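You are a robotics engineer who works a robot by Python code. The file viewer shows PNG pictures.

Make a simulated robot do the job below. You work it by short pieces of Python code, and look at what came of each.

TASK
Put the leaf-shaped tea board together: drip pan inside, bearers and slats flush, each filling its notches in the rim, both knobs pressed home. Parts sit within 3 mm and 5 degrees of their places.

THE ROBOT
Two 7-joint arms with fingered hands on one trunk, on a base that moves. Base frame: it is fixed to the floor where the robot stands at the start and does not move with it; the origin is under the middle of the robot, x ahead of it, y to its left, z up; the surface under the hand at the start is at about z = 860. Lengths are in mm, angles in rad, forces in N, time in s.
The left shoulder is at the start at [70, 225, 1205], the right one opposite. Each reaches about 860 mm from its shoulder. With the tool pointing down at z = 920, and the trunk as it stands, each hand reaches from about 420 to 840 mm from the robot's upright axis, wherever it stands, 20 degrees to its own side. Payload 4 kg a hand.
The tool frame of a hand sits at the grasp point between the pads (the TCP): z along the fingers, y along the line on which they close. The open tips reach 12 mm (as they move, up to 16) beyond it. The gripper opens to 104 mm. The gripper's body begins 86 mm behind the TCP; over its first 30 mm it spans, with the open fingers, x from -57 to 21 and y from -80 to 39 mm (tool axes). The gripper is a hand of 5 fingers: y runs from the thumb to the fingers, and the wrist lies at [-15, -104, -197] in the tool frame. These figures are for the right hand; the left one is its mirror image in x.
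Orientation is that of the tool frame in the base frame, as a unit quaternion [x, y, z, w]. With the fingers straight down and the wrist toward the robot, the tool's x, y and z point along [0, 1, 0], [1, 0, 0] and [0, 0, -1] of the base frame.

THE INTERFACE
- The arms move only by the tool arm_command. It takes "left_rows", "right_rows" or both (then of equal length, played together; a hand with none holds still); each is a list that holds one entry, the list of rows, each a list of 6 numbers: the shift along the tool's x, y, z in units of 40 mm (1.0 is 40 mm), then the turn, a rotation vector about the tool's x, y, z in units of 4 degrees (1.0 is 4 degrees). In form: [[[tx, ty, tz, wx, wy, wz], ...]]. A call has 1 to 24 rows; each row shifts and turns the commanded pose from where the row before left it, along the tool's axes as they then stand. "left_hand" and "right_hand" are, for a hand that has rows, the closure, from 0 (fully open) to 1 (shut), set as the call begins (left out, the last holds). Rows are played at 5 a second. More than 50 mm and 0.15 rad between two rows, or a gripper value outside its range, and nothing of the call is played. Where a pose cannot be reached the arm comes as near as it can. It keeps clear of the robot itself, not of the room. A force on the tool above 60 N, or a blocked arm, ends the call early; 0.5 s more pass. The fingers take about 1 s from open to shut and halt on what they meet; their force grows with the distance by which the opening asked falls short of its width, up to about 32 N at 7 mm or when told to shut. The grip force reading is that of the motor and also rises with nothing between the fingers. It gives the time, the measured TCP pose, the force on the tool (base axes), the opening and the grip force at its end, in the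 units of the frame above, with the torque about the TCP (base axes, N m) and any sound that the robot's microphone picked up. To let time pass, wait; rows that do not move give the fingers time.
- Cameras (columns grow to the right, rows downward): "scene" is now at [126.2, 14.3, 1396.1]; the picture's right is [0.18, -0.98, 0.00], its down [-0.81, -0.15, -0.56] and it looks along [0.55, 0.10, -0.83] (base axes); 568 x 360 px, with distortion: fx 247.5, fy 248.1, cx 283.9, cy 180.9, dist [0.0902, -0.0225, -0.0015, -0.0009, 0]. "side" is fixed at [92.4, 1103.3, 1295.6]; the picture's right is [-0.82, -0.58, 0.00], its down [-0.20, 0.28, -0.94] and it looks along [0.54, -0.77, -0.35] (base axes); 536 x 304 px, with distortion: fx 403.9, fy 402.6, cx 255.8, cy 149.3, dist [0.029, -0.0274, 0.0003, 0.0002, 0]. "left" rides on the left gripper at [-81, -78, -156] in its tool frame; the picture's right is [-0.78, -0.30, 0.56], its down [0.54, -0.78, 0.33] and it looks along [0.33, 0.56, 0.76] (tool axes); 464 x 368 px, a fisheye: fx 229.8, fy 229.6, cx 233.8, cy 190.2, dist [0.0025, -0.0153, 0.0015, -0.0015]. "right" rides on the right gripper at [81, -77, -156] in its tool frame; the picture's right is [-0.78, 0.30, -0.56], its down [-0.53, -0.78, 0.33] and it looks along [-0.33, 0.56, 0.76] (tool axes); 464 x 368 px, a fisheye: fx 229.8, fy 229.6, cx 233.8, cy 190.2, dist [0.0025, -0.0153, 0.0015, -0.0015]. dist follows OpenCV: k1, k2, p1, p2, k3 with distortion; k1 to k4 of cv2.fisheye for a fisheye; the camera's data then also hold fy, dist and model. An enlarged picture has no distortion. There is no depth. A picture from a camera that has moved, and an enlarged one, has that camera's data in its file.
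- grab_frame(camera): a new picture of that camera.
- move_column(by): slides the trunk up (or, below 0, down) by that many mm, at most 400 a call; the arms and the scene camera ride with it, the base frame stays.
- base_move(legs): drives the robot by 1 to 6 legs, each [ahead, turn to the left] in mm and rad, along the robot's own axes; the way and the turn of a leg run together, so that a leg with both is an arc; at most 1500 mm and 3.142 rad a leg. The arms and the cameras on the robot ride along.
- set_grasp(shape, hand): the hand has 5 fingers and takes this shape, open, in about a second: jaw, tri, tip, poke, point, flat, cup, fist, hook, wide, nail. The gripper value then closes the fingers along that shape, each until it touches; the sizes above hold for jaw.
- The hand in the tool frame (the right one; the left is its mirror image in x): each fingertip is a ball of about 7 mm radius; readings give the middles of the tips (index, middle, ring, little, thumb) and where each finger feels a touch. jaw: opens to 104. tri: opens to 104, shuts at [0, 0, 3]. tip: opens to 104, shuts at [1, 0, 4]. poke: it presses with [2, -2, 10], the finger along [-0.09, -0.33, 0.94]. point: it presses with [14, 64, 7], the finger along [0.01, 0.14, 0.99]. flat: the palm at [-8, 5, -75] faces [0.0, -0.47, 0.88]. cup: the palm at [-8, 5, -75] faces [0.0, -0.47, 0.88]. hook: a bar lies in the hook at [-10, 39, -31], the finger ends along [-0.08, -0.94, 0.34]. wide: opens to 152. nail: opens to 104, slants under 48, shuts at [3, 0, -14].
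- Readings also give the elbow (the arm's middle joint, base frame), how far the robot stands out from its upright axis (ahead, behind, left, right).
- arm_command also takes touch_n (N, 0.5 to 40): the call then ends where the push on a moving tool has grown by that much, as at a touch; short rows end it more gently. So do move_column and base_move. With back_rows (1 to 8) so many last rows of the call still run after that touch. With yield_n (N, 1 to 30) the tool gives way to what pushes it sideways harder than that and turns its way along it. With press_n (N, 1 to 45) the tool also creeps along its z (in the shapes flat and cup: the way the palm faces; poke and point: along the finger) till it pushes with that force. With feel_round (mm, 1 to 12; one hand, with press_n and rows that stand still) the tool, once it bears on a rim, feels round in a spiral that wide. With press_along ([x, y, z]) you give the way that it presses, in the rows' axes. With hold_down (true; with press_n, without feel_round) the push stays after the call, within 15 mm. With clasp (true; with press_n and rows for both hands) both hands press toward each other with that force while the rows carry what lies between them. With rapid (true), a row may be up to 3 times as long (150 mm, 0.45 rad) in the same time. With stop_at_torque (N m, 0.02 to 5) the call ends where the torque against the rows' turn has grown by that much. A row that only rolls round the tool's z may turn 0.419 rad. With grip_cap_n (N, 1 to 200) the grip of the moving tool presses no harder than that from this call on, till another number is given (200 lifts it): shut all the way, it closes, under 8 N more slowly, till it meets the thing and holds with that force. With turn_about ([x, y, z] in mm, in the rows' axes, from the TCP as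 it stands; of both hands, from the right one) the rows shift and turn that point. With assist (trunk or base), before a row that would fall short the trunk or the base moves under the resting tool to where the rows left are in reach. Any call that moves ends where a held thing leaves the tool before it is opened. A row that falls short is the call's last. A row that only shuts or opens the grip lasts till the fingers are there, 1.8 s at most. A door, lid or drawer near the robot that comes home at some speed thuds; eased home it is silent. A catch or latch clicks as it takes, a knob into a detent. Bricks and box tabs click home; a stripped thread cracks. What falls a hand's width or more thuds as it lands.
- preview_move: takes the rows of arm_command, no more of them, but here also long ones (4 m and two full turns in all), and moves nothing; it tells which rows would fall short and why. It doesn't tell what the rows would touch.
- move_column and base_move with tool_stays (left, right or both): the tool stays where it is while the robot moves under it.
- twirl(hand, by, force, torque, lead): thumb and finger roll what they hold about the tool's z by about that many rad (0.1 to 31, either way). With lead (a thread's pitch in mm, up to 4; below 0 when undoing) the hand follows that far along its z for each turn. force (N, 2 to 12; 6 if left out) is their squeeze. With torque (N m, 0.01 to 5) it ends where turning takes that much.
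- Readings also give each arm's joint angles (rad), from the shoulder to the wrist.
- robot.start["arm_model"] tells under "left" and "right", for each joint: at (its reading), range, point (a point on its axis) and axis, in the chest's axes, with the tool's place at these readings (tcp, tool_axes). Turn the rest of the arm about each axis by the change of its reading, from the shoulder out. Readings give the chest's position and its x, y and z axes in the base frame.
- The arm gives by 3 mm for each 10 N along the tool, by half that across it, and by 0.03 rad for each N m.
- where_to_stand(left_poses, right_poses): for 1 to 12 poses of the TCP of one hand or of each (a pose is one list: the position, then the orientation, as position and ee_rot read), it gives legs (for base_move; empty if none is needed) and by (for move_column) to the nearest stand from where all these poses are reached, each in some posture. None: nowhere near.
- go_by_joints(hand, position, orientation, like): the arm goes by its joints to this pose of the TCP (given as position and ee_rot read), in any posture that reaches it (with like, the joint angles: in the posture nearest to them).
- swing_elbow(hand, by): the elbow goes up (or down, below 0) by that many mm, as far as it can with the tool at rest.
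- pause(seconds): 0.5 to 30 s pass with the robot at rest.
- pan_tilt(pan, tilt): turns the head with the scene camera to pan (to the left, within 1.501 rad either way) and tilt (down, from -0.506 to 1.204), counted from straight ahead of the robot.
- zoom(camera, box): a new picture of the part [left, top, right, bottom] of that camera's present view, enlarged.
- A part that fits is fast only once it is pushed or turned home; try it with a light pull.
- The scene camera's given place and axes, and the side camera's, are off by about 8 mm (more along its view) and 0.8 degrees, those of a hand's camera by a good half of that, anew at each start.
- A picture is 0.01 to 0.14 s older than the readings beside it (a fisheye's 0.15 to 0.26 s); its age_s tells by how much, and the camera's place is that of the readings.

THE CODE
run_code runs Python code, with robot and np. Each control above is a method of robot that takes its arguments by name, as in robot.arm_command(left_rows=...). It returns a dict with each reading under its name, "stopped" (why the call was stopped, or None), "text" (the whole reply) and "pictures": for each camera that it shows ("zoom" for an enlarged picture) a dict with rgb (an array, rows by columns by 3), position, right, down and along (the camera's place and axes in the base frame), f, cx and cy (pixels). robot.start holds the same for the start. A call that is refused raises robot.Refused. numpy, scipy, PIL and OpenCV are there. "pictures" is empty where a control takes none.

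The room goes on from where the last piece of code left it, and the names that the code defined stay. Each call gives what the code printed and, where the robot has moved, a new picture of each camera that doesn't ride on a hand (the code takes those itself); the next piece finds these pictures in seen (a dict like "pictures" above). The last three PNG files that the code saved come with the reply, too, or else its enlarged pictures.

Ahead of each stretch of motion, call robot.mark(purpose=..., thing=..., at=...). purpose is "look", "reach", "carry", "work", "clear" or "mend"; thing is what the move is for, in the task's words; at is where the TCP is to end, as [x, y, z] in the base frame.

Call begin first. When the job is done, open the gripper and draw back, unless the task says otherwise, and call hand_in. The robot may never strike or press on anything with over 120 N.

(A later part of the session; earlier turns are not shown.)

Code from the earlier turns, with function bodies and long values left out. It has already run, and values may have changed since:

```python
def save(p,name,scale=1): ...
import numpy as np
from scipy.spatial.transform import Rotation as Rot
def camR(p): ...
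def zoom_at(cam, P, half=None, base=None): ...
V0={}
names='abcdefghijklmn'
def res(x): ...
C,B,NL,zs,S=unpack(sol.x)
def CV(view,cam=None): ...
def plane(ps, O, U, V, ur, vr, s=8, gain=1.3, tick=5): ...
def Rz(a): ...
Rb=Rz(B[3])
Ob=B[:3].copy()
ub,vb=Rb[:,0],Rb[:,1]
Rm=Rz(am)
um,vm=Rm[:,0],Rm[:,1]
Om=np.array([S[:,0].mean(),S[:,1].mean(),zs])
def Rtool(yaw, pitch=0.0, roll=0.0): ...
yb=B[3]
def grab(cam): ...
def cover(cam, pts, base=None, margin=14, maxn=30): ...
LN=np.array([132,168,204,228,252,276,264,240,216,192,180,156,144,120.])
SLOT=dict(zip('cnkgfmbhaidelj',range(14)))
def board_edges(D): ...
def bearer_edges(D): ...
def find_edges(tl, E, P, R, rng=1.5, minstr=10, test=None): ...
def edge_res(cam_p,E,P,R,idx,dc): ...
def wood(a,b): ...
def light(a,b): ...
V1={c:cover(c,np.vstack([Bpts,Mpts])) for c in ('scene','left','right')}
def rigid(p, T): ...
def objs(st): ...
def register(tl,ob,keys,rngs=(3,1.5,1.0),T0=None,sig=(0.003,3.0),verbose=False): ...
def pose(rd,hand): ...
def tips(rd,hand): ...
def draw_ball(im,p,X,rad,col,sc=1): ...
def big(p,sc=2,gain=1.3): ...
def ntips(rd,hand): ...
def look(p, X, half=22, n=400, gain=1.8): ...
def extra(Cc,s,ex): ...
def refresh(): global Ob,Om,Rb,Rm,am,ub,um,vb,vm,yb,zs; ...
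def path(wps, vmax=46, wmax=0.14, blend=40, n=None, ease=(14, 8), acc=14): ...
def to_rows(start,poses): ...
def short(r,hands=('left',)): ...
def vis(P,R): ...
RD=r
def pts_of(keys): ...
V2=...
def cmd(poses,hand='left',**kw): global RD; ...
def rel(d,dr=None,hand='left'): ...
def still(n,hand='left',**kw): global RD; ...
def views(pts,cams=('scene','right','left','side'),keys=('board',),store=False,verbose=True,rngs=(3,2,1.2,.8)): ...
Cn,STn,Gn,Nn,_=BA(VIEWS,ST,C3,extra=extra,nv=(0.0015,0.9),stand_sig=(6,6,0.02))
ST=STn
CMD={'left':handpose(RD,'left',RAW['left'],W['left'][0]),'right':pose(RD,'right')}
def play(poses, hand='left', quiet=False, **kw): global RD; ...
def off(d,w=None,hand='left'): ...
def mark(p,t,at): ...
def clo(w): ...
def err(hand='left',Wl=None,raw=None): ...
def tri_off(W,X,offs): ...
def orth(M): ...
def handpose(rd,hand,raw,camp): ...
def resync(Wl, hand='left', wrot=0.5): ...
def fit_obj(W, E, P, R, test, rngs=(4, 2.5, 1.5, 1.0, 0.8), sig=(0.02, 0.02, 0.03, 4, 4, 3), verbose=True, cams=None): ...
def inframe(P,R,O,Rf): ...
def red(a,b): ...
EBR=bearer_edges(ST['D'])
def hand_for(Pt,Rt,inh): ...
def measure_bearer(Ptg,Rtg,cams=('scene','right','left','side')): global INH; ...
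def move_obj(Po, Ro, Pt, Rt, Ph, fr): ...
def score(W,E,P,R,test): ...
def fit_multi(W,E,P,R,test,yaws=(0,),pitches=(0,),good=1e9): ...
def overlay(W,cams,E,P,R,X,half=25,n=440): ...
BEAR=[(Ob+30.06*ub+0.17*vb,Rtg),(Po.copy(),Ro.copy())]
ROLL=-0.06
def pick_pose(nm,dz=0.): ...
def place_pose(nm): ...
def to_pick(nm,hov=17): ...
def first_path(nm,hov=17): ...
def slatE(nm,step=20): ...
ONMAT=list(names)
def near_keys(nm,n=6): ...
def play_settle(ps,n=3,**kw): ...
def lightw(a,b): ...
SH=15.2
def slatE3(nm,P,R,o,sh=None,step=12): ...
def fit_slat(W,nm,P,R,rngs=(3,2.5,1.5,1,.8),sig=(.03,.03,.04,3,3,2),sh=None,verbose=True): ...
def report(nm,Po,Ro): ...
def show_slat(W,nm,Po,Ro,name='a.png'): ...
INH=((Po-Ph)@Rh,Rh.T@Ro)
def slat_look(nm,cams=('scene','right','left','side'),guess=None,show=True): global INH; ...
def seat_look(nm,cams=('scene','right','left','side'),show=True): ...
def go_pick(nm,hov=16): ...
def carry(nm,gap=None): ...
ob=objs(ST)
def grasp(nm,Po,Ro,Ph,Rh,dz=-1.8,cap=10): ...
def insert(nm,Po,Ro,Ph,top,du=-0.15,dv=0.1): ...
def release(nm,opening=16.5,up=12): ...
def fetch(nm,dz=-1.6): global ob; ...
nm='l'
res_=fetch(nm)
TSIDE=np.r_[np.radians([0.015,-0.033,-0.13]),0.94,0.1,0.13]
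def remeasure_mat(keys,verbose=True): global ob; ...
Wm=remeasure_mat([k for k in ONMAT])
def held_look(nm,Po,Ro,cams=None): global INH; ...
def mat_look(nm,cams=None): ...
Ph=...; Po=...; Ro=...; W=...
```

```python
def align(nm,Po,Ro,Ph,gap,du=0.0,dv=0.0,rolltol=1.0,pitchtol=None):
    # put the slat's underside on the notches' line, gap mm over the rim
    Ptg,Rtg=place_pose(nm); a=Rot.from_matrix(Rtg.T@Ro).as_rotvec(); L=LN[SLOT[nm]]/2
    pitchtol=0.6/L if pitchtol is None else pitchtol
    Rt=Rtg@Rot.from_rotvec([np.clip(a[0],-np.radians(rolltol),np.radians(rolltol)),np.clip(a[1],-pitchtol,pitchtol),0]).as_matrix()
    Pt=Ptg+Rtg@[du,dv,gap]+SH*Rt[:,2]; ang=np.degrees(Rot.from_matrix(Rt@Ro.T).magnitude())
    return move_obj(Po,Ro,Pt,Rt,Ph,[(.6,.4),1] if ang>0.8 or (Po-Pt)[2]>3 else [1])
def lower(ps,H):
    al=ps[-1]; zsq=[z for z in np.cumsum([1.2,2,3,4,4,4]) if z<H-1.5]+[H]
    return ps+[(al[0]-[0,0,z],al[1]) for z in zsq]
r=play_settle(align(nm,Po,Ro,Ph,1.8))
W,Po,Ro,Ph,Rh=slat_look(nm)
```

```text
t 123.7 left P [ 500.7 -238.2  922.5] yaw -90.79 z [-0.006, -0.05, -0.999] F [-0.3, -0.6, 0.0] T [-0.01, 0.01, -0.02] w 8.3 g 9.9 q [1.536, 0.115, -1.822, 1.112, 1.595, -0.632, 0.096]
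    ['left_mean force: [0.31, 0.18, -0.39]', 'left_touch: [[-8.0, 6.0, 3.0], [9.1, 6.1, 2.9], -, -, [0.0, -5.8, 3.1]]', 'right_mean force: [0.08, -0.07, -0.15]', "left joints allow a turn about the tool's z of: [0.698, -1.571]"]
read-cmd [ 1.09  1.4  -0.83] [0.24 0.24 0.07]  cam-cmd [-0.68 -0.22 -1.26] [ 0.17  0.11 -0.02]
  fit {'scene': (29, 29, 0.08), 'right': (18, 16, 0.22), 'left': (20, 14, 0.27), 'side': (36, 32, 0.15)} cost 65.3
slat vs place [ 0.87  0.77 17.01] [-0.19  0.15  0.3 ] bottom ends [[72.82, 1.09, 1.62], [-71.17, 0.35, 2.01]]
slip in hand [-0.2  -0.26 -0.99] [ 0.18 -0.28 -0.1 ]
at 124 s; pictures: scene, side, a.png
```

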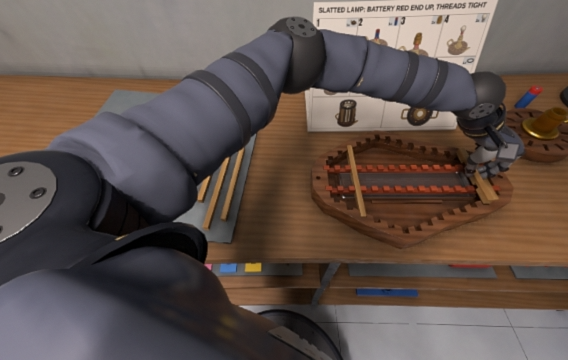

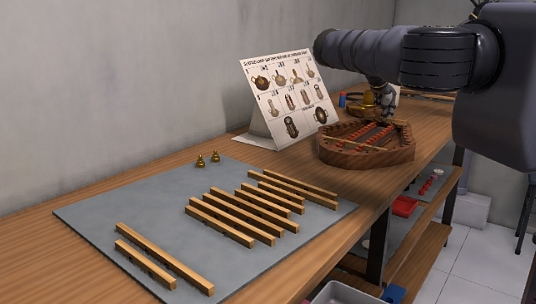

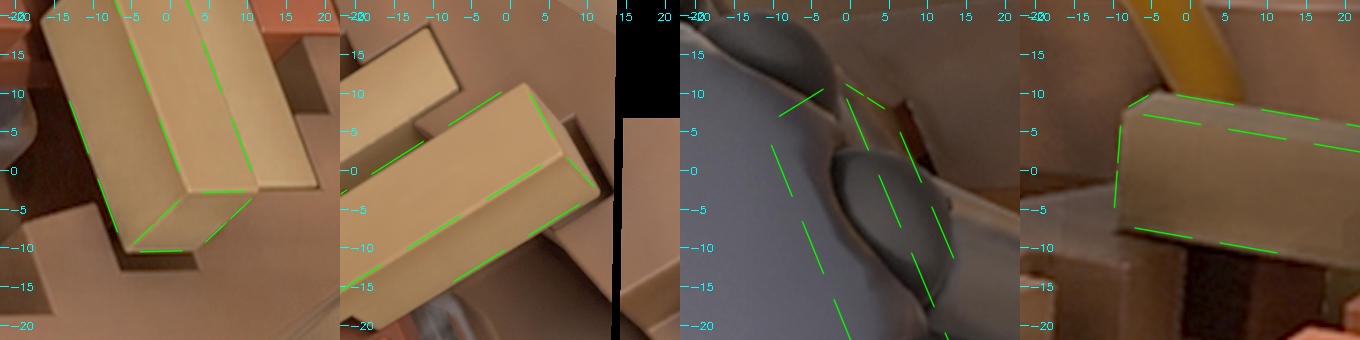

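```python
PLACED={'j':(place_pose('j')[0]+Rz(yb)@[-0.63,-0.05,0],Rz(yb+np.radians(.08))),'k':(place_pose('k')[0]+Rz(yb)@[0.64,-0.23,0],Rz(yb))}
# outline of the rim, measured in the earlier clean views
vs=[218,193.3]+[(6.5-i)*26 for i in range(14)]+[-193.3,-218]; us=[30,70]+[l/2+17.5 for l in LN]+[70,30]; OE=[]
for s in (1,-1):
    for i in range(len(vs)-1):
        a,b=np.array([s*us[i],vs[i],0]),np.array([s*us[i+1],vs[i+1],0]); dv=(b-a)/np.linalg.norm(b-a); n=np.array([-dv[1],dv[0],0]); n*=np.sign(n@(a+b))
        for f in (.3,.7): OE.append((a+(b-a)*f,dv,n,4))
    for u in (-20,0,20): OE.append((np.array([u,s*218,0.]),np.array([1.,0,0]),np.array([0,s,0.]),5))
OE=[np.array([e[k] for e in OE],float) for k in range(4)]; offs_=[[] for _ in OE[0]]
for v,cam in ((V1['right'],'right'),(V2['right'],'right'),(V0['scene'],'scene'),(V2['scene'],'scene'),(V0['right'],'right')):
    T,_=register(CV(v,cam),{'board':(board_edges(ST['D']),Ob,Rb,wood)},['board'],rngs=(5,4,3,2,1.2,.8),sig=(.006,5)); tl=[rigid(t,T) for t in CV(v,cam)]
    idx,dc,stg=find_edges(tl,OE,Ob,Rb,2.0,minstr=8,test=wood); d=dc@camR(tl[0]); X=tl[0]['position']+d*((Ob[2]-tl[0]['position'][2])/d[:,2])[:,None]
    for k,x in zip(idx,X): offs_[k].append(((x-Ob)@Rb-OE[0][k])@OE[2][k])
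keep=[k for k,o in enumerate(offs_) if len(o)>=2 and np.std(o)<0.25]; print(len(keep),len(offs_),np.round([np.median(offs_[k]) for k in keep],1))
OUT=[OE[0][keep]+OE[2][keep]*np.array([np.median(offs_[k]) for k in keep])[:,None],OE[1][keep],OE[2][keep],OE[3][keep]]
_objs=objs
def objs(st):
    o=_objs(st); E=o['board'][0]; m=np.abs(E[0][:,1])<181
    for k in PLACED: m&=~(np.abs(E[0][:,1]-(6.5-SLOT[k])*26)<8)
    o['board']=([np.concatenate([a[m],b]) for a,b in zip(E,OUT)],)+o['board'][1:]
    for k,(P,R) in PLACED.items(): o['P'+k]=(slatE(k,30),P,R,lightw)
    Eb=bearer_edges(st['D']); m=(np.abs(Eb[1][:,0])>.5)
    for j,(P,R) in enumerate(BEAR): o['R%d'%j]=([a[m] for a in Eb],P,R,red)
    return o
ob=objs(ST)
def bkeys(): return ('board','R0','R1')+tuple('P'+k for k in PLACED)
_views=views
def views(pts,cams=('scene','right','left','side'),keys=None,**kw): return _views(pts,cams=cams,keys=keys or bkeys(),**kw)
W,RAW=views(np.zeros((0,3)))
W,Po,Ro,Ph,Rh=slat_look(nm)
```

```text
51 74 [ 0.8  0.5  0.4  0.4  0.4  0.4  0.4  0.5  0.4  0.3  0.4  0.5  0.4  0.4  0.4  0.4  0.4  0.4  0.4  0.4  0.4 -0.7 -0.8  0.2  0.   0.8  0.8  0.4  0.3  0.3  0.4
  0.4  0.   0.3  0.3  0.2  0.3  0.3  0.2  0.3  0.3  0.3  0.3  0.3  0.4  0.3 -1.1 -0.2  1.   1.1  1.1]
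scene 5 n 182 inl 168 mad 0.094 T [-0.05 -0.12  0.01] [-1.64 -0.11 -1.11]
right 6 n 124 inl 106 mad 0.101 T [ 0.12  0.18 -0.16] [ 0.38 -1.21 -0.44]
left 11 n 80 inl 71 mad 0.09 T [-0.02 -0.18 -0.06] [-1.82 -1.92 -0.55]
side 2 n 181 inl 167 mad 0.117 T [ 0.   -0.04 -0.04] [-0.61 -1.69 -0.54]
read-cmd [ 1.09  1.4  -0.83] [0.24 0.24 0.07]  cam-cmd [-0.83 -0.15 -1.15] [ 0.03 -0.03  0.05]
  fit {'scene': (30, 29, 0.09), 'right': (19, 17, 0.16), 'left': (17, 14, 0.23), 'side': (36, 32, 0.14)} cost 58.2
slat vs place [ 0.73  0.97 17.11] [-0.89  0.16  0.37] bottom ends [[72.69, 1.2, 1.7], [-71.31, 0.28, 2.12]]
slip in hand [ 0.02 -0.13  0.01] [-0.56 -0.16 -0.  ]
at 124 s; pictures: a.png
```

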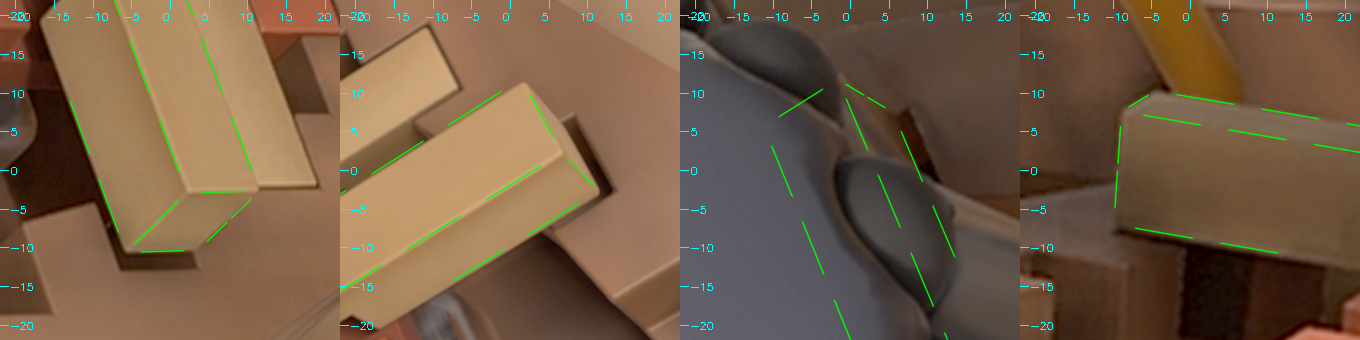

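```python
def board_views(pts,cams=('scene','right','left','side'),verbose=False):
    global ob
    W,RAW=_views(np.vstack([pts,pts_of(bkeys())]),cams=[c for c in cams if c!='left'],keys=('board',),verbose=verbose,rngs=(3,2,1.2,.8))
    for j in range(2):
        BEAR[j]=fit_obj(W,EBR,*BEAR[j],red,rngs=(1.5,1,.8),sig=(.003,.0003,.003,.7,.7,.05),verbose=False)
        if verbose: print('bearer',j,*inframe(*BEAR[j],Ob+(30-60*j)*ub,Rz(yb+np.pi/2)))
    for k in PLACED:
        E=slatE(k,14); Q=fit_obj(W,E,*PLACED[k],lightw,rngs=(1.2,.8),sig=(.003,.0005,.004,.5,.5,.05),verbose=False) if score(W,E,*PLACED[k],lightw)+99>0 and any(len(find_edges(W[c],E,*PLACED[k],1.2,test=lightw)[0])>5 for c in W) else PLACED[k]
        PLACED[k]=Q
        if verbose: print(k,*inframe(*Q,*place_pose(k)))
    ob=objs(ST)
    if 'left' in cams:
        Wl,Rl=_views(pts,cams=('left',),keys=bkeys(),verbose=verbose,rngs=(4,3,2,1.2,.8)); W.update(Wl); RAW.update(Rl)
    return W,RAW
def views(pts,cams=('scene','right','left','side'),keys=None,**kw):
    return board_views(pts,cams,kw.get('verbose',True)) if keys is None else _views(pts,cams=cams,keys=keys,**kw)
W,RAW=views(np.zeros((0,3)))
W,Po,Ro,Ph,Rh=slat_look(nm)
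for c in W:
    Wc={k:W[k] for k in W if k!=c}; Q,Sx,n=fit_slat(Wc,nm,Po,Ro,rngs=(1.5,1,.8),verbose=False); print('without',c,end=' '); report(nm,Q,Sx)
```

```text
scene 5 n 108 inl 104 mad 0.048 T [-0.   -0.03 -0.02] [-0.75 -0.16 -0.12]
right 6 n 67 inl 65 mad 0.065 T [ 0.1   0.18 -0.17] [ 0.35 -1.23 -0.11]
side 2 n 112 inl 105 mad 0.082 T [ 0.02 -0.01 -0.08] [ 0.52 -1.32  0.05]
bearer 0 [-0.18 -0.2  -0.04] [-0.27 -0.01 -0.08]
bearer 1 [ 0.12 -0.08  0.  ] [-0.06 -0.02 -0.08]
j [-0.36 -0.04 -0.03] [-0.18 -0.01  0.08]
k [ 0.61 -0.27  0.07] [-0.24  0.03  0.  ]
left 11 n 79 inl 75 mad 0.063 T [ 0.05 -0.01 -0.11] [-1.03 -2.11 -0.18]
read-cmd [ 1.09  1.4  -0.83] [0.24 0.24 0.07]  cam-cmd [-0.66 -0.18 -1.14] [0.09 0.1  0.03]
  fit {'scene': (30, 29, 0.07), 'right': (18, 16, 0.24), 'side': (36, 30, 0.15), 'left': (19, 17, 0.18)} cost 57.7
slat vs place [ 0.8   0.93 17.09] [-0.59  0.2   0.3 ] bottom ends [[72.75, 1.14, 1.63], [-71.25, 0.39, 2.14]]
slip in hand [-0.11  0.01  0.03] [0.23 0.09 0.05]
without scene slat vs place [ 0.76  0.99 17.11] [-1.34  0.2   0.45] bottom ends [[72.71, 1.19, 1.65], [-71.28, 0.07, 2.17]]
without right slat vs place [ 0.69  1.13 17.24] [-0.6   0.29  0.17] bottom ends [[72.61, 1.18, 1.68], [-71.39, 0.75, 2.41]]
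without side slat vs place [ 0.88  0.82 16.93] [-0.04  0.14  0.21] bottom ends [[72.84, 1.08, 1.56], [-71.16, 0.54, 1.9]]
without left slat vs place [ 0.8   0.87 17.09] [-1.24  0.22  0.41] bottom ends [[72.75, 1.05, 1.62], [-71.25, 0.02, 2.17]]
at 124 s; pictures: a.png
```

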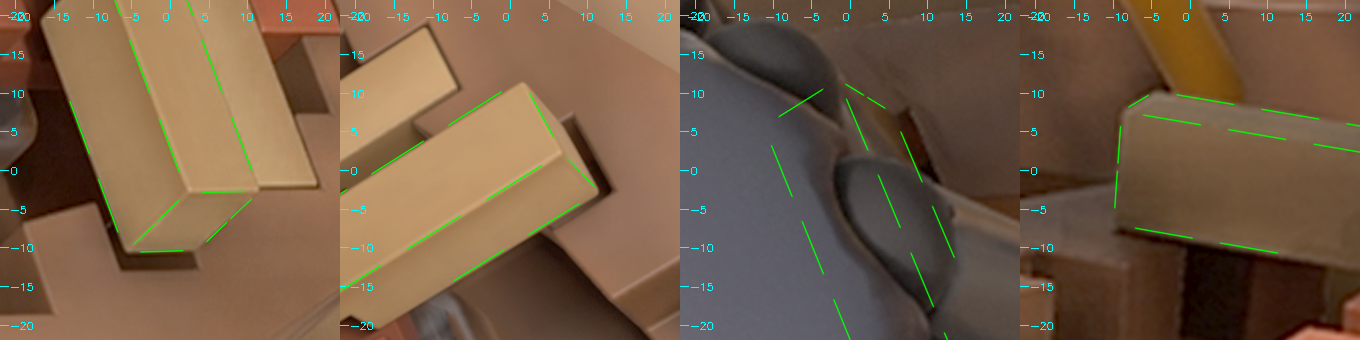

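```python
ps=lower(align(nm,Po,Ro,Ph,1.9,du=-0.1,dv=-0.1),6.9)
r=play(ps+[ps[-1]]*2,touch_n=3)
W,Po,Ro,Ph,Rh=slat_look(nm)
```

```text
t 125.1 left P [ 500.5 -239.1  915.4] yaw -91.25 z [-0.007, -0.05, -0.999] F [0.2, -0.4, -0.6] T [0.01, 0.01, 0.01] w 8.6 g 9.8 q [1.518, 0.108, -1.819, 1.1, 1.597, -0.627, 0.075]
    ['left_mean force: [-0.02, -0.14, -0.16]', 'left_touch: [[-8.5, 6.1, 3.6], [8.0, 6.4, 2.1], -, -, [0.0, -6.0, 2.7]]', 'right_mean force: [-0.21, 0.2, 0.51]', "left joints allow a turn about the tool's z of: [0.698, 0.0]"]
read-cmd [ 1.76  1.34 -1.04] [ 0.24  0.23 -0.09]  cam-cmd [-0.93 -0.29 -1.24] [ 0.1   0.12 -0.14]
  fit {'scene': (29, 27, 0.08), 'right': (18, 16, 0.17), 'side': (35, 31, 0.12), 'left': (22, 22, 0.07)} cost 48.6
slat vs place [ 0.32 -0.05 10.26] [-1.36  0.94 -0.11] bottom ends [[72.06, -0.57, -6.12], [-71.92, -0.25, -3.76]]
slip in hand [ 0.63  0.   -0.16] [-0.79 -0.71 -0.08]
at 125 s; pictures: scene, side, a.png
```

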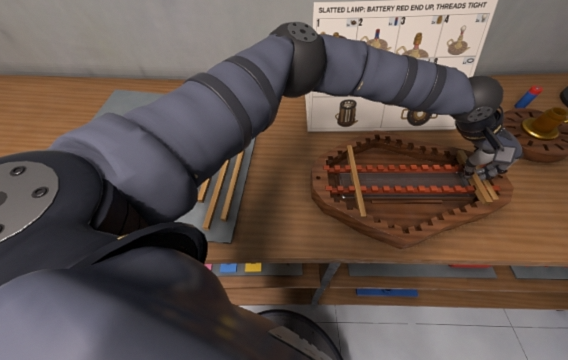

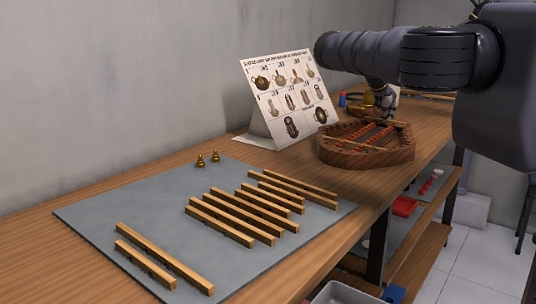

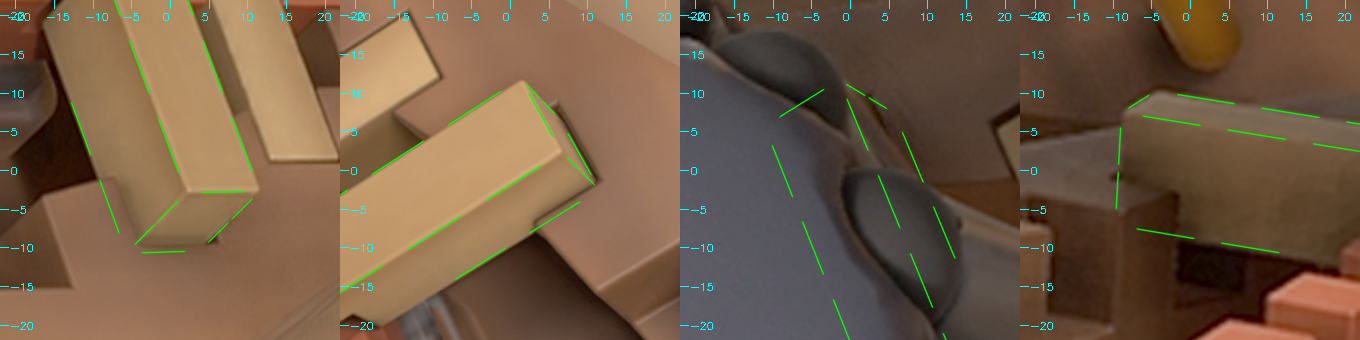

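```python
release(nm,opening=16); W,Po,Ro=seat_look(nm)
if abs((Po-Ob)[2])<0.6: PLACED[nm]=(Po,Ro); ob=objs(ST)
zm=zs-SH; Omat=np.r_[Om[:2],zm]; tl=[]
for v,cam in ((V0['scene'],'scene'),(V0['left'],'left')):
    o0=_objs(STn); keys=list('abcdefgh')
    T,_=register(CV(v,cam),o0,keys,rngs=(5,4,3,2,1.2,.8),sig=(.006,5),verbose=True); tl.append([rigid(t,T) for t in CV(v,cam)])
save(np.hstack([plane(t,Omat,-vm,um,(-260,260),(-180,325),s=1.35,tick=20) for t in tl]),'a.png')
```

```text
read-cmd [ 0.66  0.94 -1.04] [ 0.24  0.23 -0.09]  cam-cmd [-1.22 -0.19 -1.54] [ 0.1   0.11 -0.15]
seat l [73, 27, 24, 73] [-0.12 -0.02  0.09] [-0.76 -0.   -0.27] top ends [[71.88, -0.36, 0.09], [-72.12, 0.32, 0.08]]
n 106 inl 106 mad 0.043 T [-0.05 -0.03 -0.08] [-1.33  1.   -0.07]
n 105 inl 105 mad 0.055 T [ 0.02 -0.01 -0.08] [-0.67 -0.99 -0.22]
at 127 s; pictures: scene, side, b.png, a.png
```

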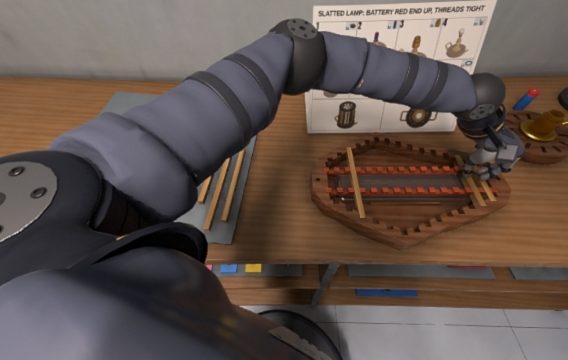

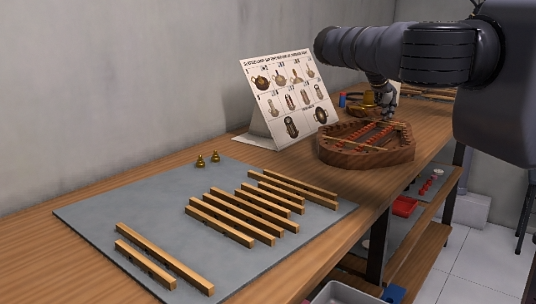

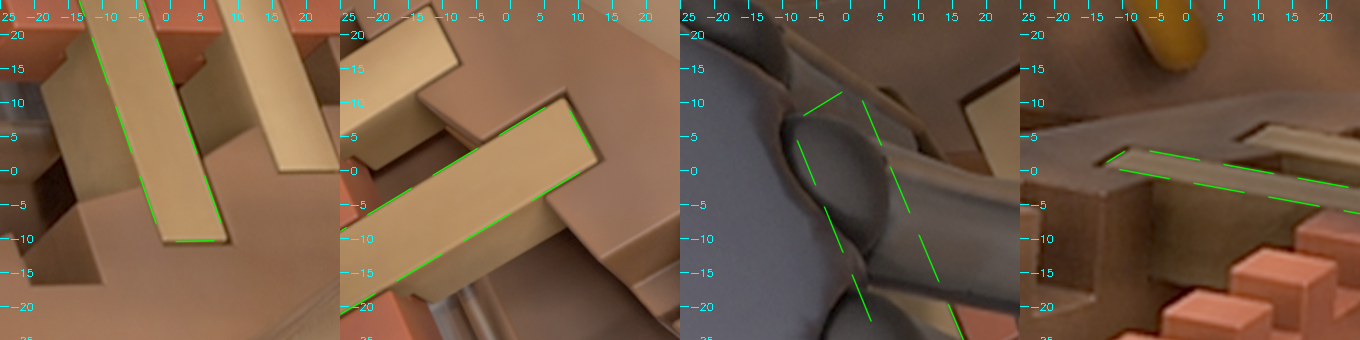

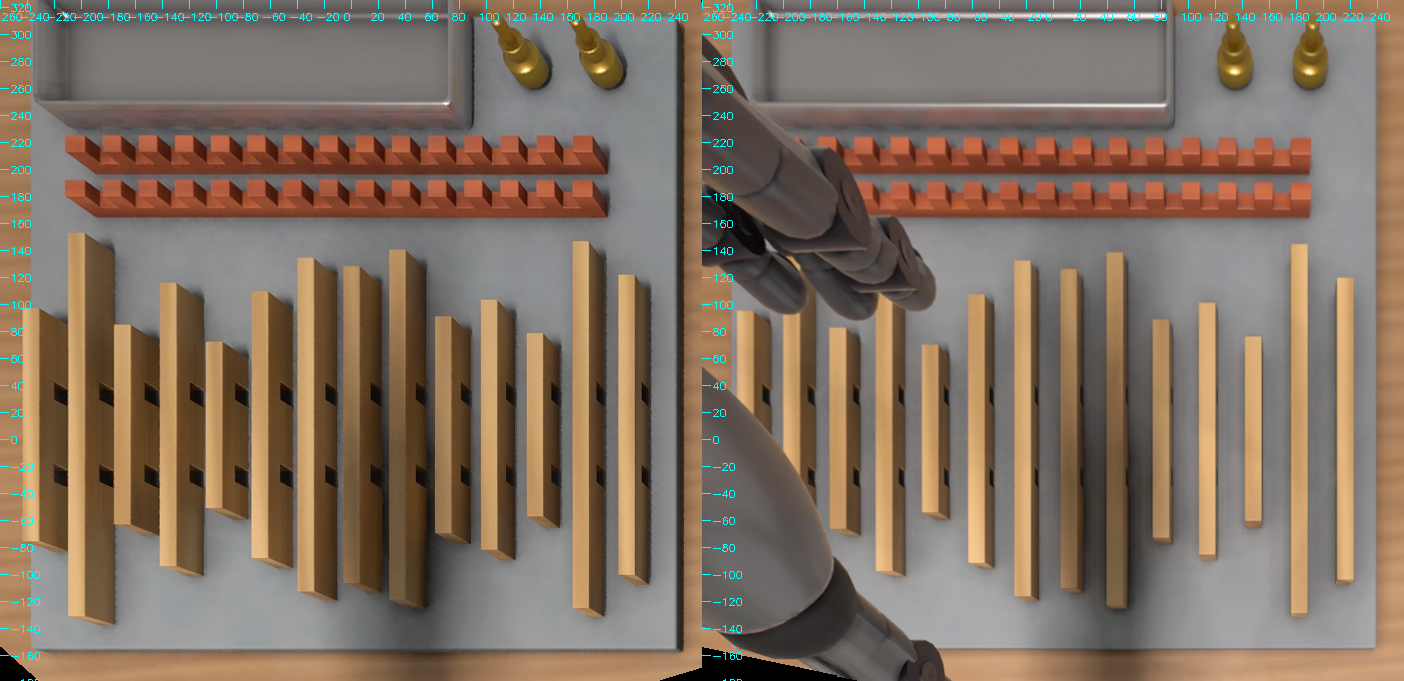

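```python
ME=[(np.array([-155,v,0.]),np.array([0,1.,0]),np.array([-1.,0,0]),6) for v in np.linspace(-225,225,16)]+[(np.array([u,-238.5,0.]),np.array([1.,0,0]),np.array([0,-1.,0]),6) for u in np.linspace(-140,200,10)]
ME=[np.array([e[k] for e in ME],float) for k in range(4)]
def grey(a,b): return a[0]<1.15*a[2] and b[0]>1.25*b[2]
_objs2=objs
def objs(st):
    o=_objs2(st); o['mat']=(ME,Omat,Rm,grey); return o
ob=objs(ST)
def mat_look(nm,cams=None):
    keys=near_keys(nm); Wm=remeasure_mat(keys,verbose=False)
    W,RAW=views(pts_of([nm]),cams=('left',),keys=keys+('mat',),rngs=(4,3,2,1.2,.8)); Ph,Rh=handpose(RD,'left',None,W['left'][0]); err('left',W['left']); W['side']=Wm['side']
    i=names.index(nm); P0,R0=np.r_[ST['S'][i,:2],zs],Rz(ST['S'][i,2])
    Po,Ro=fit_obj(W,slatE(nm),P0,R0,light,rngs=(2,1.2,.8),sig=(.001,.001,.02,3,3,.05))
    print('hand vs slat',inframe(Ph,Rh,Po,Ro@Rtool(-np.pi/2,0,ROLL))[1],(Ph-Po)@Ro)
    return W,Po,Ro,Ph,Rh
def held_look(nm,Po,Ro,cams=None):
    global INH
    keys=near_keys(nm,6); Wm=remeasure_mat(keys,verbose=False); i=names.index(nm); Pn,Rn=np.r_[ST['S'][i,:2],zs],Rz(ST['S'][i,2])
    W,RAW=views(pts_of([nm]),cams=('left',),keys=keys+('mat',),rngs=(4,3,2,1.2,.8),verbose=False); Ph,Rh=handpose(RD,'left',None,W['left'][0]); W['side']=Wm['side']
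    Q,Sx,n=fit_slat(W,nm,Pn,Rn,rngs=(2,1.2,.8),sig=(.02,.001,.02,1,1,.1)); print('slat moved',*inframe(Q,Sx,Po,Ro),'in tool',(Q-Ph)@Rh); err('left',W['left'])
    INH=((Q-Ph)@Rh,Rh.T@Sx); return W
nm='m'; res_=fetch(nm,dz=-2.0)
if res_: W,Po,Ro,Ph,Rh=res_
```

```text
t 132.6 left P [573.7 707.7 901.4] yaw -97.35 z [-0.006, -0.06, -0.998] F [0.5, -0.2, -0.1] T [-0.01, -0.02, 0.0] w 16.2 g 0.0 q [1.871, 2.026, -2.019, 0.922, 2.166, -1.735, -2.14]
    ['left_mean force: [0.05, 0.33, -0.14]', 'right_mean force: [-0.54, 0.05, -0.43]', "left joints allow a turn about the tool's z of: [1.047, -1.745]"]
left 13 n 84 inl 80 mad 0.073 T [-0.19  0.04 -0.08] [-0.67 -2.71 -0.87]
read-cmd [-0.02  0.55  1.6 ] [-0.02 -0.1   0.18]  cam-cmd [-1.35 -1.01  0.1 ] [-0.08 -0.08  0.16]
  fit {'left': (22, 21, 0.03), 'side': (25, 24, 0.04)}
hand vs slat [-1.64  0.11 -0.16] [-1.04 -0.85 15.07]
t 135.0 left P [576.7 711.  884. ] yaw -97.34 z [-0.006, -0.058, -0.998] F [-0.1, 0.1, 0.4] T [-0.04, 0.02, -0.01] w 8.1 g 10.6 q [1.925, 2.007, -2.11, 0.867, 2.176, -1.717, -2.185]
    ['left_mean force: [0.12, 0.01, 0.61]', 'left_touch: [[-9.3, 5.4, 3.4], [8.5, 5.4, 4.3], -, -, [0.8, -6.0, 2.1]]', 'right_mean force: [-0.08, -0.19, -0.25]', "left joints allow a turn about the tool's z of: [1.047, -1.745]"]
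  fit {'left': (42, 40, 0.04), 'side': (44, 44, 0.04)} cost 15.6
slat moved [0.06 2.63 0.05] [0.4  0.12 0.31] in tool [-0.25 -0.22 -1.59]
read-cmd [1.78 2.73 1.25] [ 0.1  -0.11  0.27]  cam-cmd [-0.74  1.24  0.65] [ 0.19 -0.    0.22]
[-174.78   -0.09   -0.18]
t 140.0 left P [506.1 -56.8 924.7] yaw -91.49 z [-0.001, -0.088, -0.996] F [0.2, 0.3, -0.3] T [-0.04, 0.02, 0.0] w 7.7 g 9.7 q [1.625, 0.682, -1.911, 1.855, 1.229, -0.562, 0.422]
    ['left_mean force: [-0.17, -0.05, -0.4]', 'left_touch: [[-8.8, 5.9, 3.5], [8.2, 6.2, 3.7], -, -, [-0.1, -6.1, 3.5]]', 'right_mean force: [0.18, 0.04, 0.53]', "left joints allow a turn about the tool's z of: [0.0, -2.618]"]
read-cmd [ 2.86  1.63 -2.87] [ 0.18  0.04 -0.26]  cam-cmd [ 0.17 -0.81 -3.11] [ 0.08 -0.01 -0.19]
  fit {'scene': (41, 41, 0.05), 'right': (52, 50, 0.08), 'side': (69, 54, 0.17), 'left': (52, 51, 0.1)} cost 96.5
slat vs place [ 0.67 -0.4  20.44] [-2.25  1.91 -1.29] bottom ends [[138.05, -4.18, 0.74], [-137.73, 2.2, 9.79]]
slip in hand [ 0.48 -0.39 -0.25] [-2.33 -2.    0.92]
at 140 s; pictures: scene, side, a.png
```

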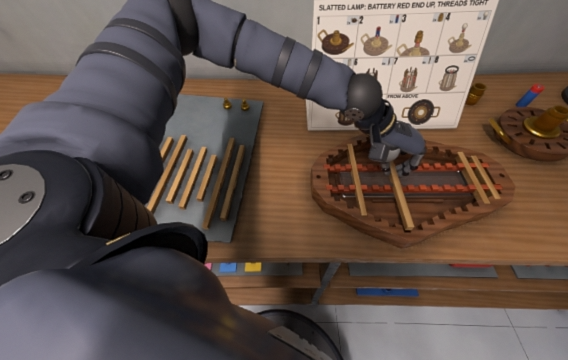

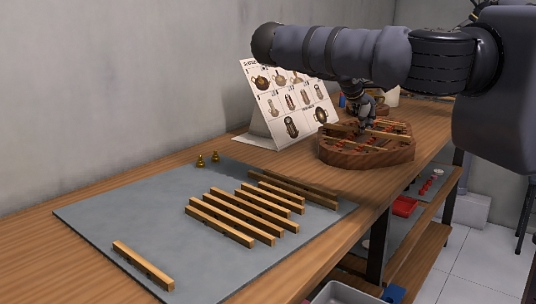

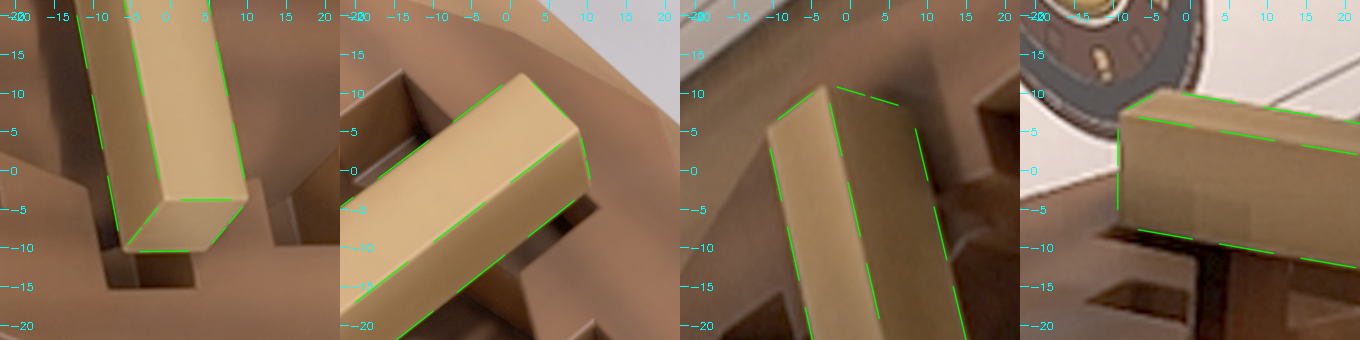

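```python
def play_settle(ps,n=3,**kw):
    if len(ps)+n<=24: return play(ps+[ps[-1]]*n,**kw)
    r=play(ps,quiet=True,**kw)
    if r['stopped']: short(r); return r
    return play([ps[-1]]*n)
r=play_settle(align(nm,Po,Ro,Ph,3.0,pitchtol=0),n=4)
W,Po,Ro,Ph,Rh=slat_look(nm)
```

```text
t 141.6 left P [506.  -56.5 923.5] yaw -89.95 z [0.03, -0.07, -0.997] F [0.1, -0.3, 0.2] T [-0.02, -0.06, 0.01] w 7.8 g 9.6 q [1.621, 0.668, -1.906, 1.871, 1.145, -0.614, 0.511]
    ['left_mean force: [-0.13, -0.31, -0.52]', 'left_touch: [[-8.1, 6.4, 2.8], [7.9, 6.4, 4.7], -, -, [0.3, -5.6, 2.7]]', 'right_mean force: [-0.03, 0.21, -0.04]', "left joints allow a turn about the tool's z of: [0.175, -2.618]"]
read-cmd [ 3.35  1.22 -1.8 ] [-0.02  0.3   0.12]  cam-cmd [ 0.93 -1.08 -1.52] [0.04 0.22 0.21]
  fit {'scene': (40, 38, 0.07), 'right': (50, 48, 0.08), 'side': (67, 57, 0.14), 'left': (52, 51, 0.06)} cost 79.8
slat vs place [ 0.62  0.18 19.54] [-1.98 -0.94  1.22] bottom ends [[138.82, 2.64, 6.56], [-137.08, -3.32, 2.15]]
slip in hand [-0.15 -0.19  0.23] [-0.93  1.19 -0.79]
at 142 s; pictures: scene, side, a.png
```

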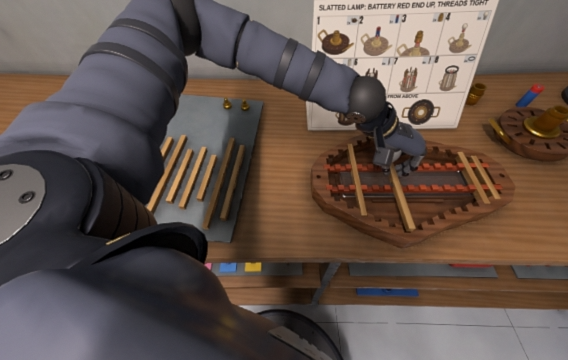

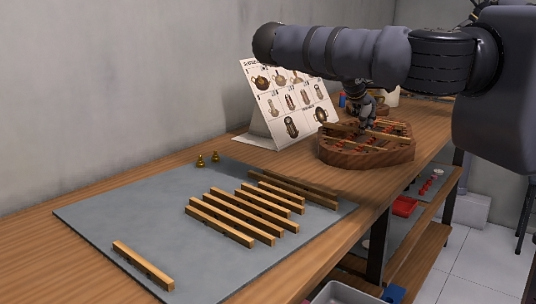

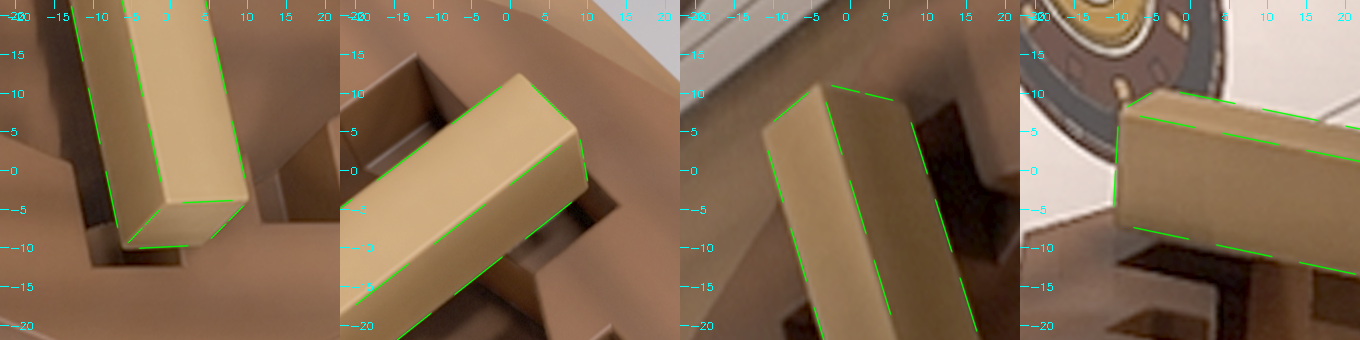

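```python
for _ in range(2):
    r=play([off([0,0,0])]*3,quiet=True); print(r['left_fingertips'],r['left_gripper_force'])
    W,Po,Ro,Ph,Rh=slat_look(nm)
```

```text
[[-9.2, 10.4, 4.2], [7.8, 10.2, 3.7], [25.3, -5.2, -66.4], [36.4, -4.7, -70.8], [0.3, -11.8, 2.5]] 10.0
read-cmd [ 3.15  1.02 -2.  ] [0.09 0.3  0.13]  cam-cmd [ 1.01 -1.35 -2.08] [0.01 0.2  0.19]
  fit {'scene': (40, 39, 0.06), 'right': (52, 50, 0.1), 'side': (67, 60, 0.11), 'left': (52, 51, 0.07)} cost 69.3
slat vs place [ 0.61 -0.1  19.11] [-1.91 -0.94  1.23] bottom ends [[138.81, 2.39, 6.14], [-137.09, -3.6, 1.7]]
slip in hand [-0.09  0.02 -0.13] [ 0.1  -0.01 -0.03]
[[-9.2, 10.4, 4.2], [7.8, 10.2, 3.7], [25.3, -5.2, -66.4], [36.4, -4.7, -70.8], [0.3, -11.8, 2.5]] 10.0
read-cmd [ 3.15  1.02 -2.  ] [0.09 0.3  0.13]  cam-cmd [ 0.96 -1.41 -2.09] [0.01 0.21 0.18]
  fit {'scene': (40, 39, 0.06), 'right': (51, 48, 0.09), 'side': (67, 60, 0.12), 'left': (52, 51, 0.06)} cost 71.2
slat vs place [ 0.6  -0.13 19.12] [-1.89 -0.92  1.2 ] bottom ends [[138.81, 2.3, 6.1], [-137.1, -3.56, 1.76]]
slip in hand [ 0.05 -0.02 -0.03] [ 0.02 -0.    0.02]
at 143 s; pictures: scene, side, a.png
```

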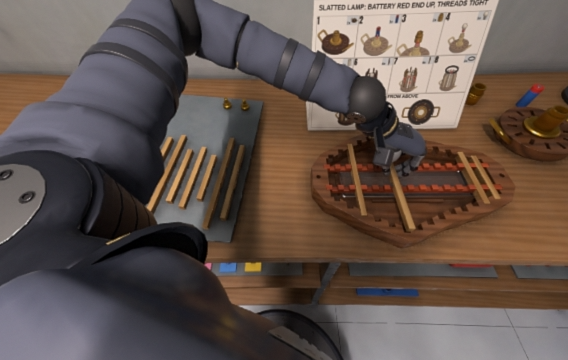

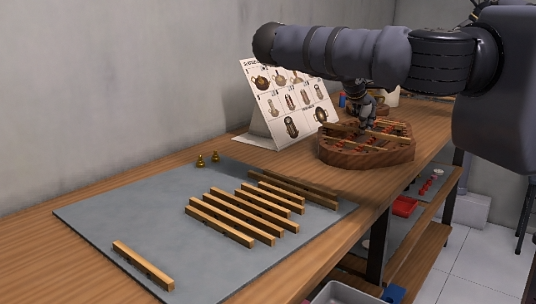

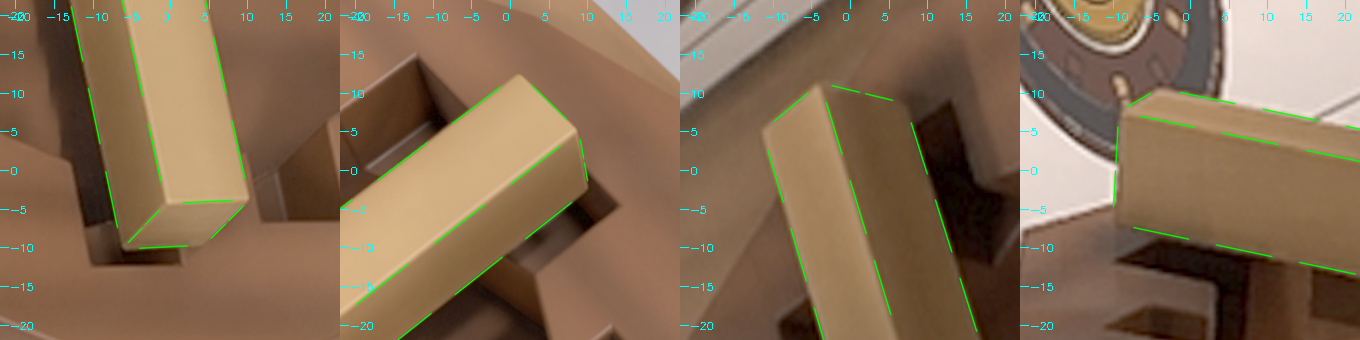

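```python
r=play_settle(align(nm,Po,Ro,Ph,2.6,rolltol=2,pitchtol=0.006),n=4)
W,Po,Ro,Ph,Rh=slat_look(nm)
```

```text
t 144.3 left P [504.6 -58.3 921.8] yaw -90.74 z [0.024, -0.068, -0.997] F [0.3, 0.7, -0.8] T [-0.01, 0.01, 0.0] w 7.8 g 9.9 q [1.623, 0.668, -1.911, 1.859, 1.185, -0.597, 0.464]
    ['left_mean force: [-0.24, 0.43, -0.06]', 'left_touch: [[-7.9, 5.9, 3.1], [8.1, 5.7, 3.8], -, -, [0.1, -6.7, 2.5]]', 'right_mean force: [0.21, -0.17, 0.05]', "left joints allow a turn about the tool's z of: [0.0, -2.618]"]
read-cmd [ 2.67 -1.23 -2.18] [0.09 0.05 0.52]  cam-cmd [ 1.4  -1.55 -1.68] [0.04 0.1  0.39]
  fit {'scene': (41, 38, 0.2), 'right': (49, 48, 0.08), 'side': (67, 63, 0.1), 'left': (51, 49, 0.19)} cost 102.0
slat vs place [ 0.59  0.24 18.23] [-2.03 -0.45  0.28] bottom ends [[138.7, 0.39, 4.1], [-137.29, -0.99, 1.98]]
slip in hand [ 0.24  0.12 -0.01] [-0.17 -0.01 -0.07]
at 144 s; pictures: scene, side, a.png
```

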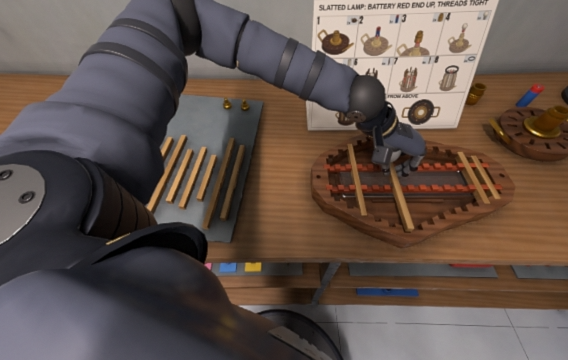

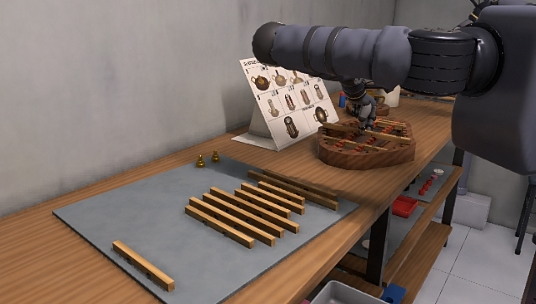

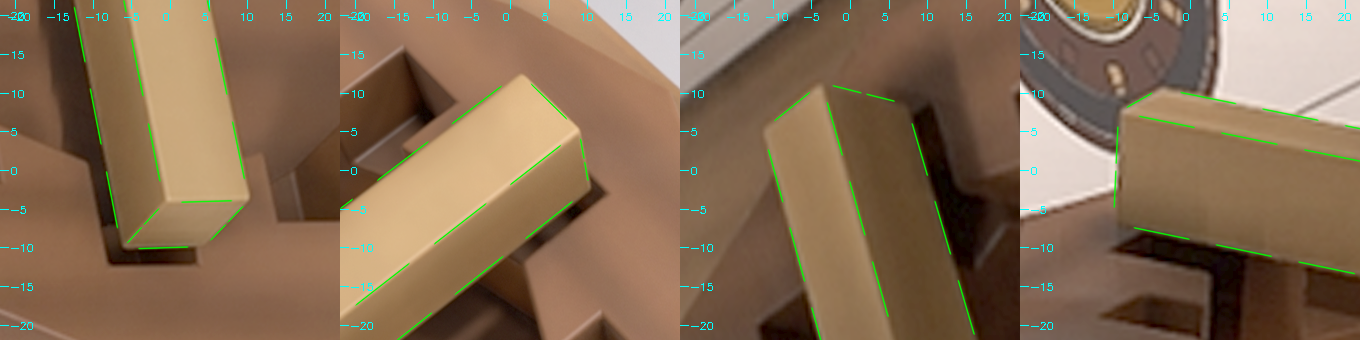

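```python
r=play([off([0,0,0])]*2,quiet=True)
W,Po,Ro,Ph,Rh=slat_look(nm)
```

```text
read-cmd [ 2.57 -1.23 -2.18] [-0.02  0.05  0.41]  cam-cmd [ 1.74 -2.08 -1.76] [0.04 0.14 0.39]
  fit {'scene': (40, 40, 0.04), 'right': (53, 51, 0.09), 'side': (65, 60, 0.1), 'left': (52, 51, 0.06)} cost 63.6
slat vs place [ 0.67 -0.17 18.09] [-1.86 -0.43  0.22] bottom ends [[138.78, -0.12, 3.93], [-137.21, -1.21, 1.87]]
slip in hand [-0.27 -0.12  0.03] [0.17 0.02 0.06]
at 145 s; pictures: scene, side, a.png
```

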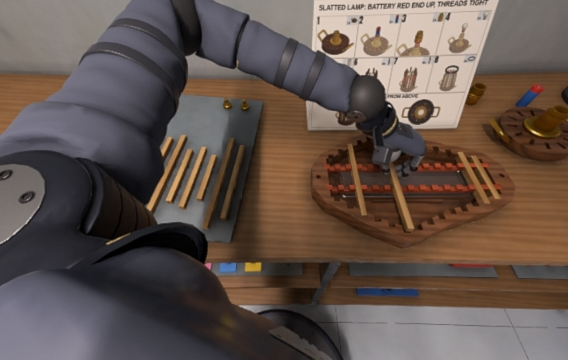

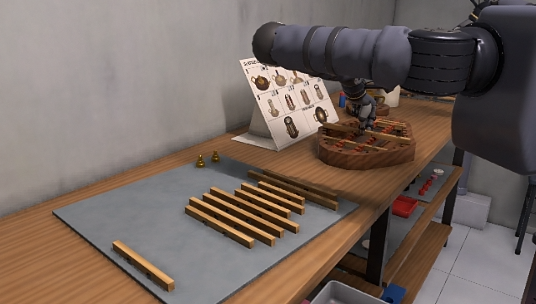

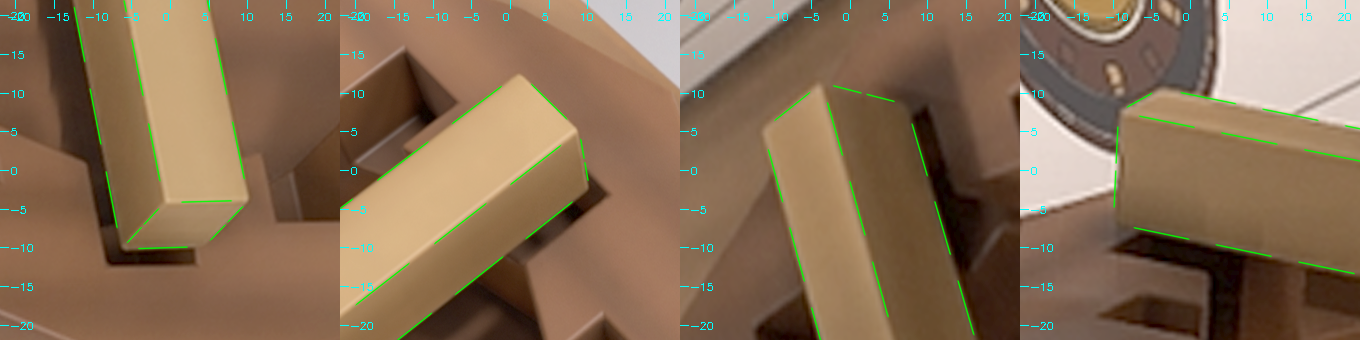

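```python
def ends_of(nm,Po,Ro):
    Ptg,Rtg=place_pose(nm); L=LN[SLOT[nm]]/2; return (Po+np.outer([L,-L],Ro[:,0])-SH*Ro[:,2]-Ptg)@Rtg
def two_step(nm,Po,Ro,depth=5.0):
    Ptg,Rtg=place_pose(nm); e=ends_of(nm,Po,Ro); lo=int(np.argmin(e[:,2])); hi=1-lo; du=-e[:,0].mean(); c=e[:,1].mean()
    if abs(e[0,1]-e[1,1])<0.45 or e[hi,2]-e[lo,2]<1.0:
        seq=[(du,-c,0)]; z0=0; dv=-c
        if e[lo,2]>2.2: seq.append((du,-c,-(e[lo,2]-0.8))); z0=e[lo,2]-0.8
    else:
        z0=e[lo,2]+min(1.5,0.6*(e[hi,2]-e[lo,2])); s=e[lo,1]-c  # low end lies s from the middle
        dv=-c+np.sign(s)*min(abs(s),0.5)/2
        seq=[(du,-e[lo,1],0),(du,-e[lo,1],-e[lo,2]*.7),(du,-e[lo,1],-z0),(du,dv,-z0)]
    H=e[:,2].mean()+depth
    for z in z0+np.cumsum([1.2,1.8,2.5,3,3]):
        if z<H-1: seq.append((du,dv,-z))
    seq.append((du,dv,-H)); return [off(Rtg@np.array(s)) for s in seq]
Ptg,Rtg=place_pose(nm)
ps=two_step(nm,Po,Ro); r=play(ps+[ps[-1]]*2,touch_n=3)
W,Po,Ro,Ph,Rh=slat_look(nm)
```

```text
t 146.8 left P [504.1 -57.4 913.5] yaw -90.85 z [0.023, -0.07, -0.997] F [0.6, -1.0, 0.0] T [0.01, -0.02, -0.02] w 7.8 g 10.5 q [1.602, 0.667, -1.911, 1.857, 1.155, -0.592, 0.478]
    ['left_mean force: [0.19, 0.08, 0.11]', 'left_touch: [[-8.4, 5.7, 2.7], [8.8, 5.4, 4.2], -, -, [0.0, -6.1, 3.3]]', 'right_mean force: [0.43, -0.2, 0.41]', "left joints allow a turn about the tool's z of: [0.0, -2.618]"]
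read-cmd [ 2.94 -0.75 -2.57] [-0.02  0.05  0.41]  cam-cmd [ 1.23 -1.57 -2.47] [0.02 0.14 0.39]
  fit {'scene': (33, 33, 0.06), 'right': (49, 47, 0.08), 'side': (56, 51, 0.09), 'left': (47, 45, 0.08)} cost 55.7
slat vs place [-0.88  0.74  9.53] [-2.04 -2.62  0.09] bottom ends [[137.67, 0.54, 0.67], [-138.04, -0.14, -11.96]]
slip in hand [-0.23  0.01 -0.05] [-0.17  2.19  0.23]
at 147 s; pictures: scene, side, a.png
```

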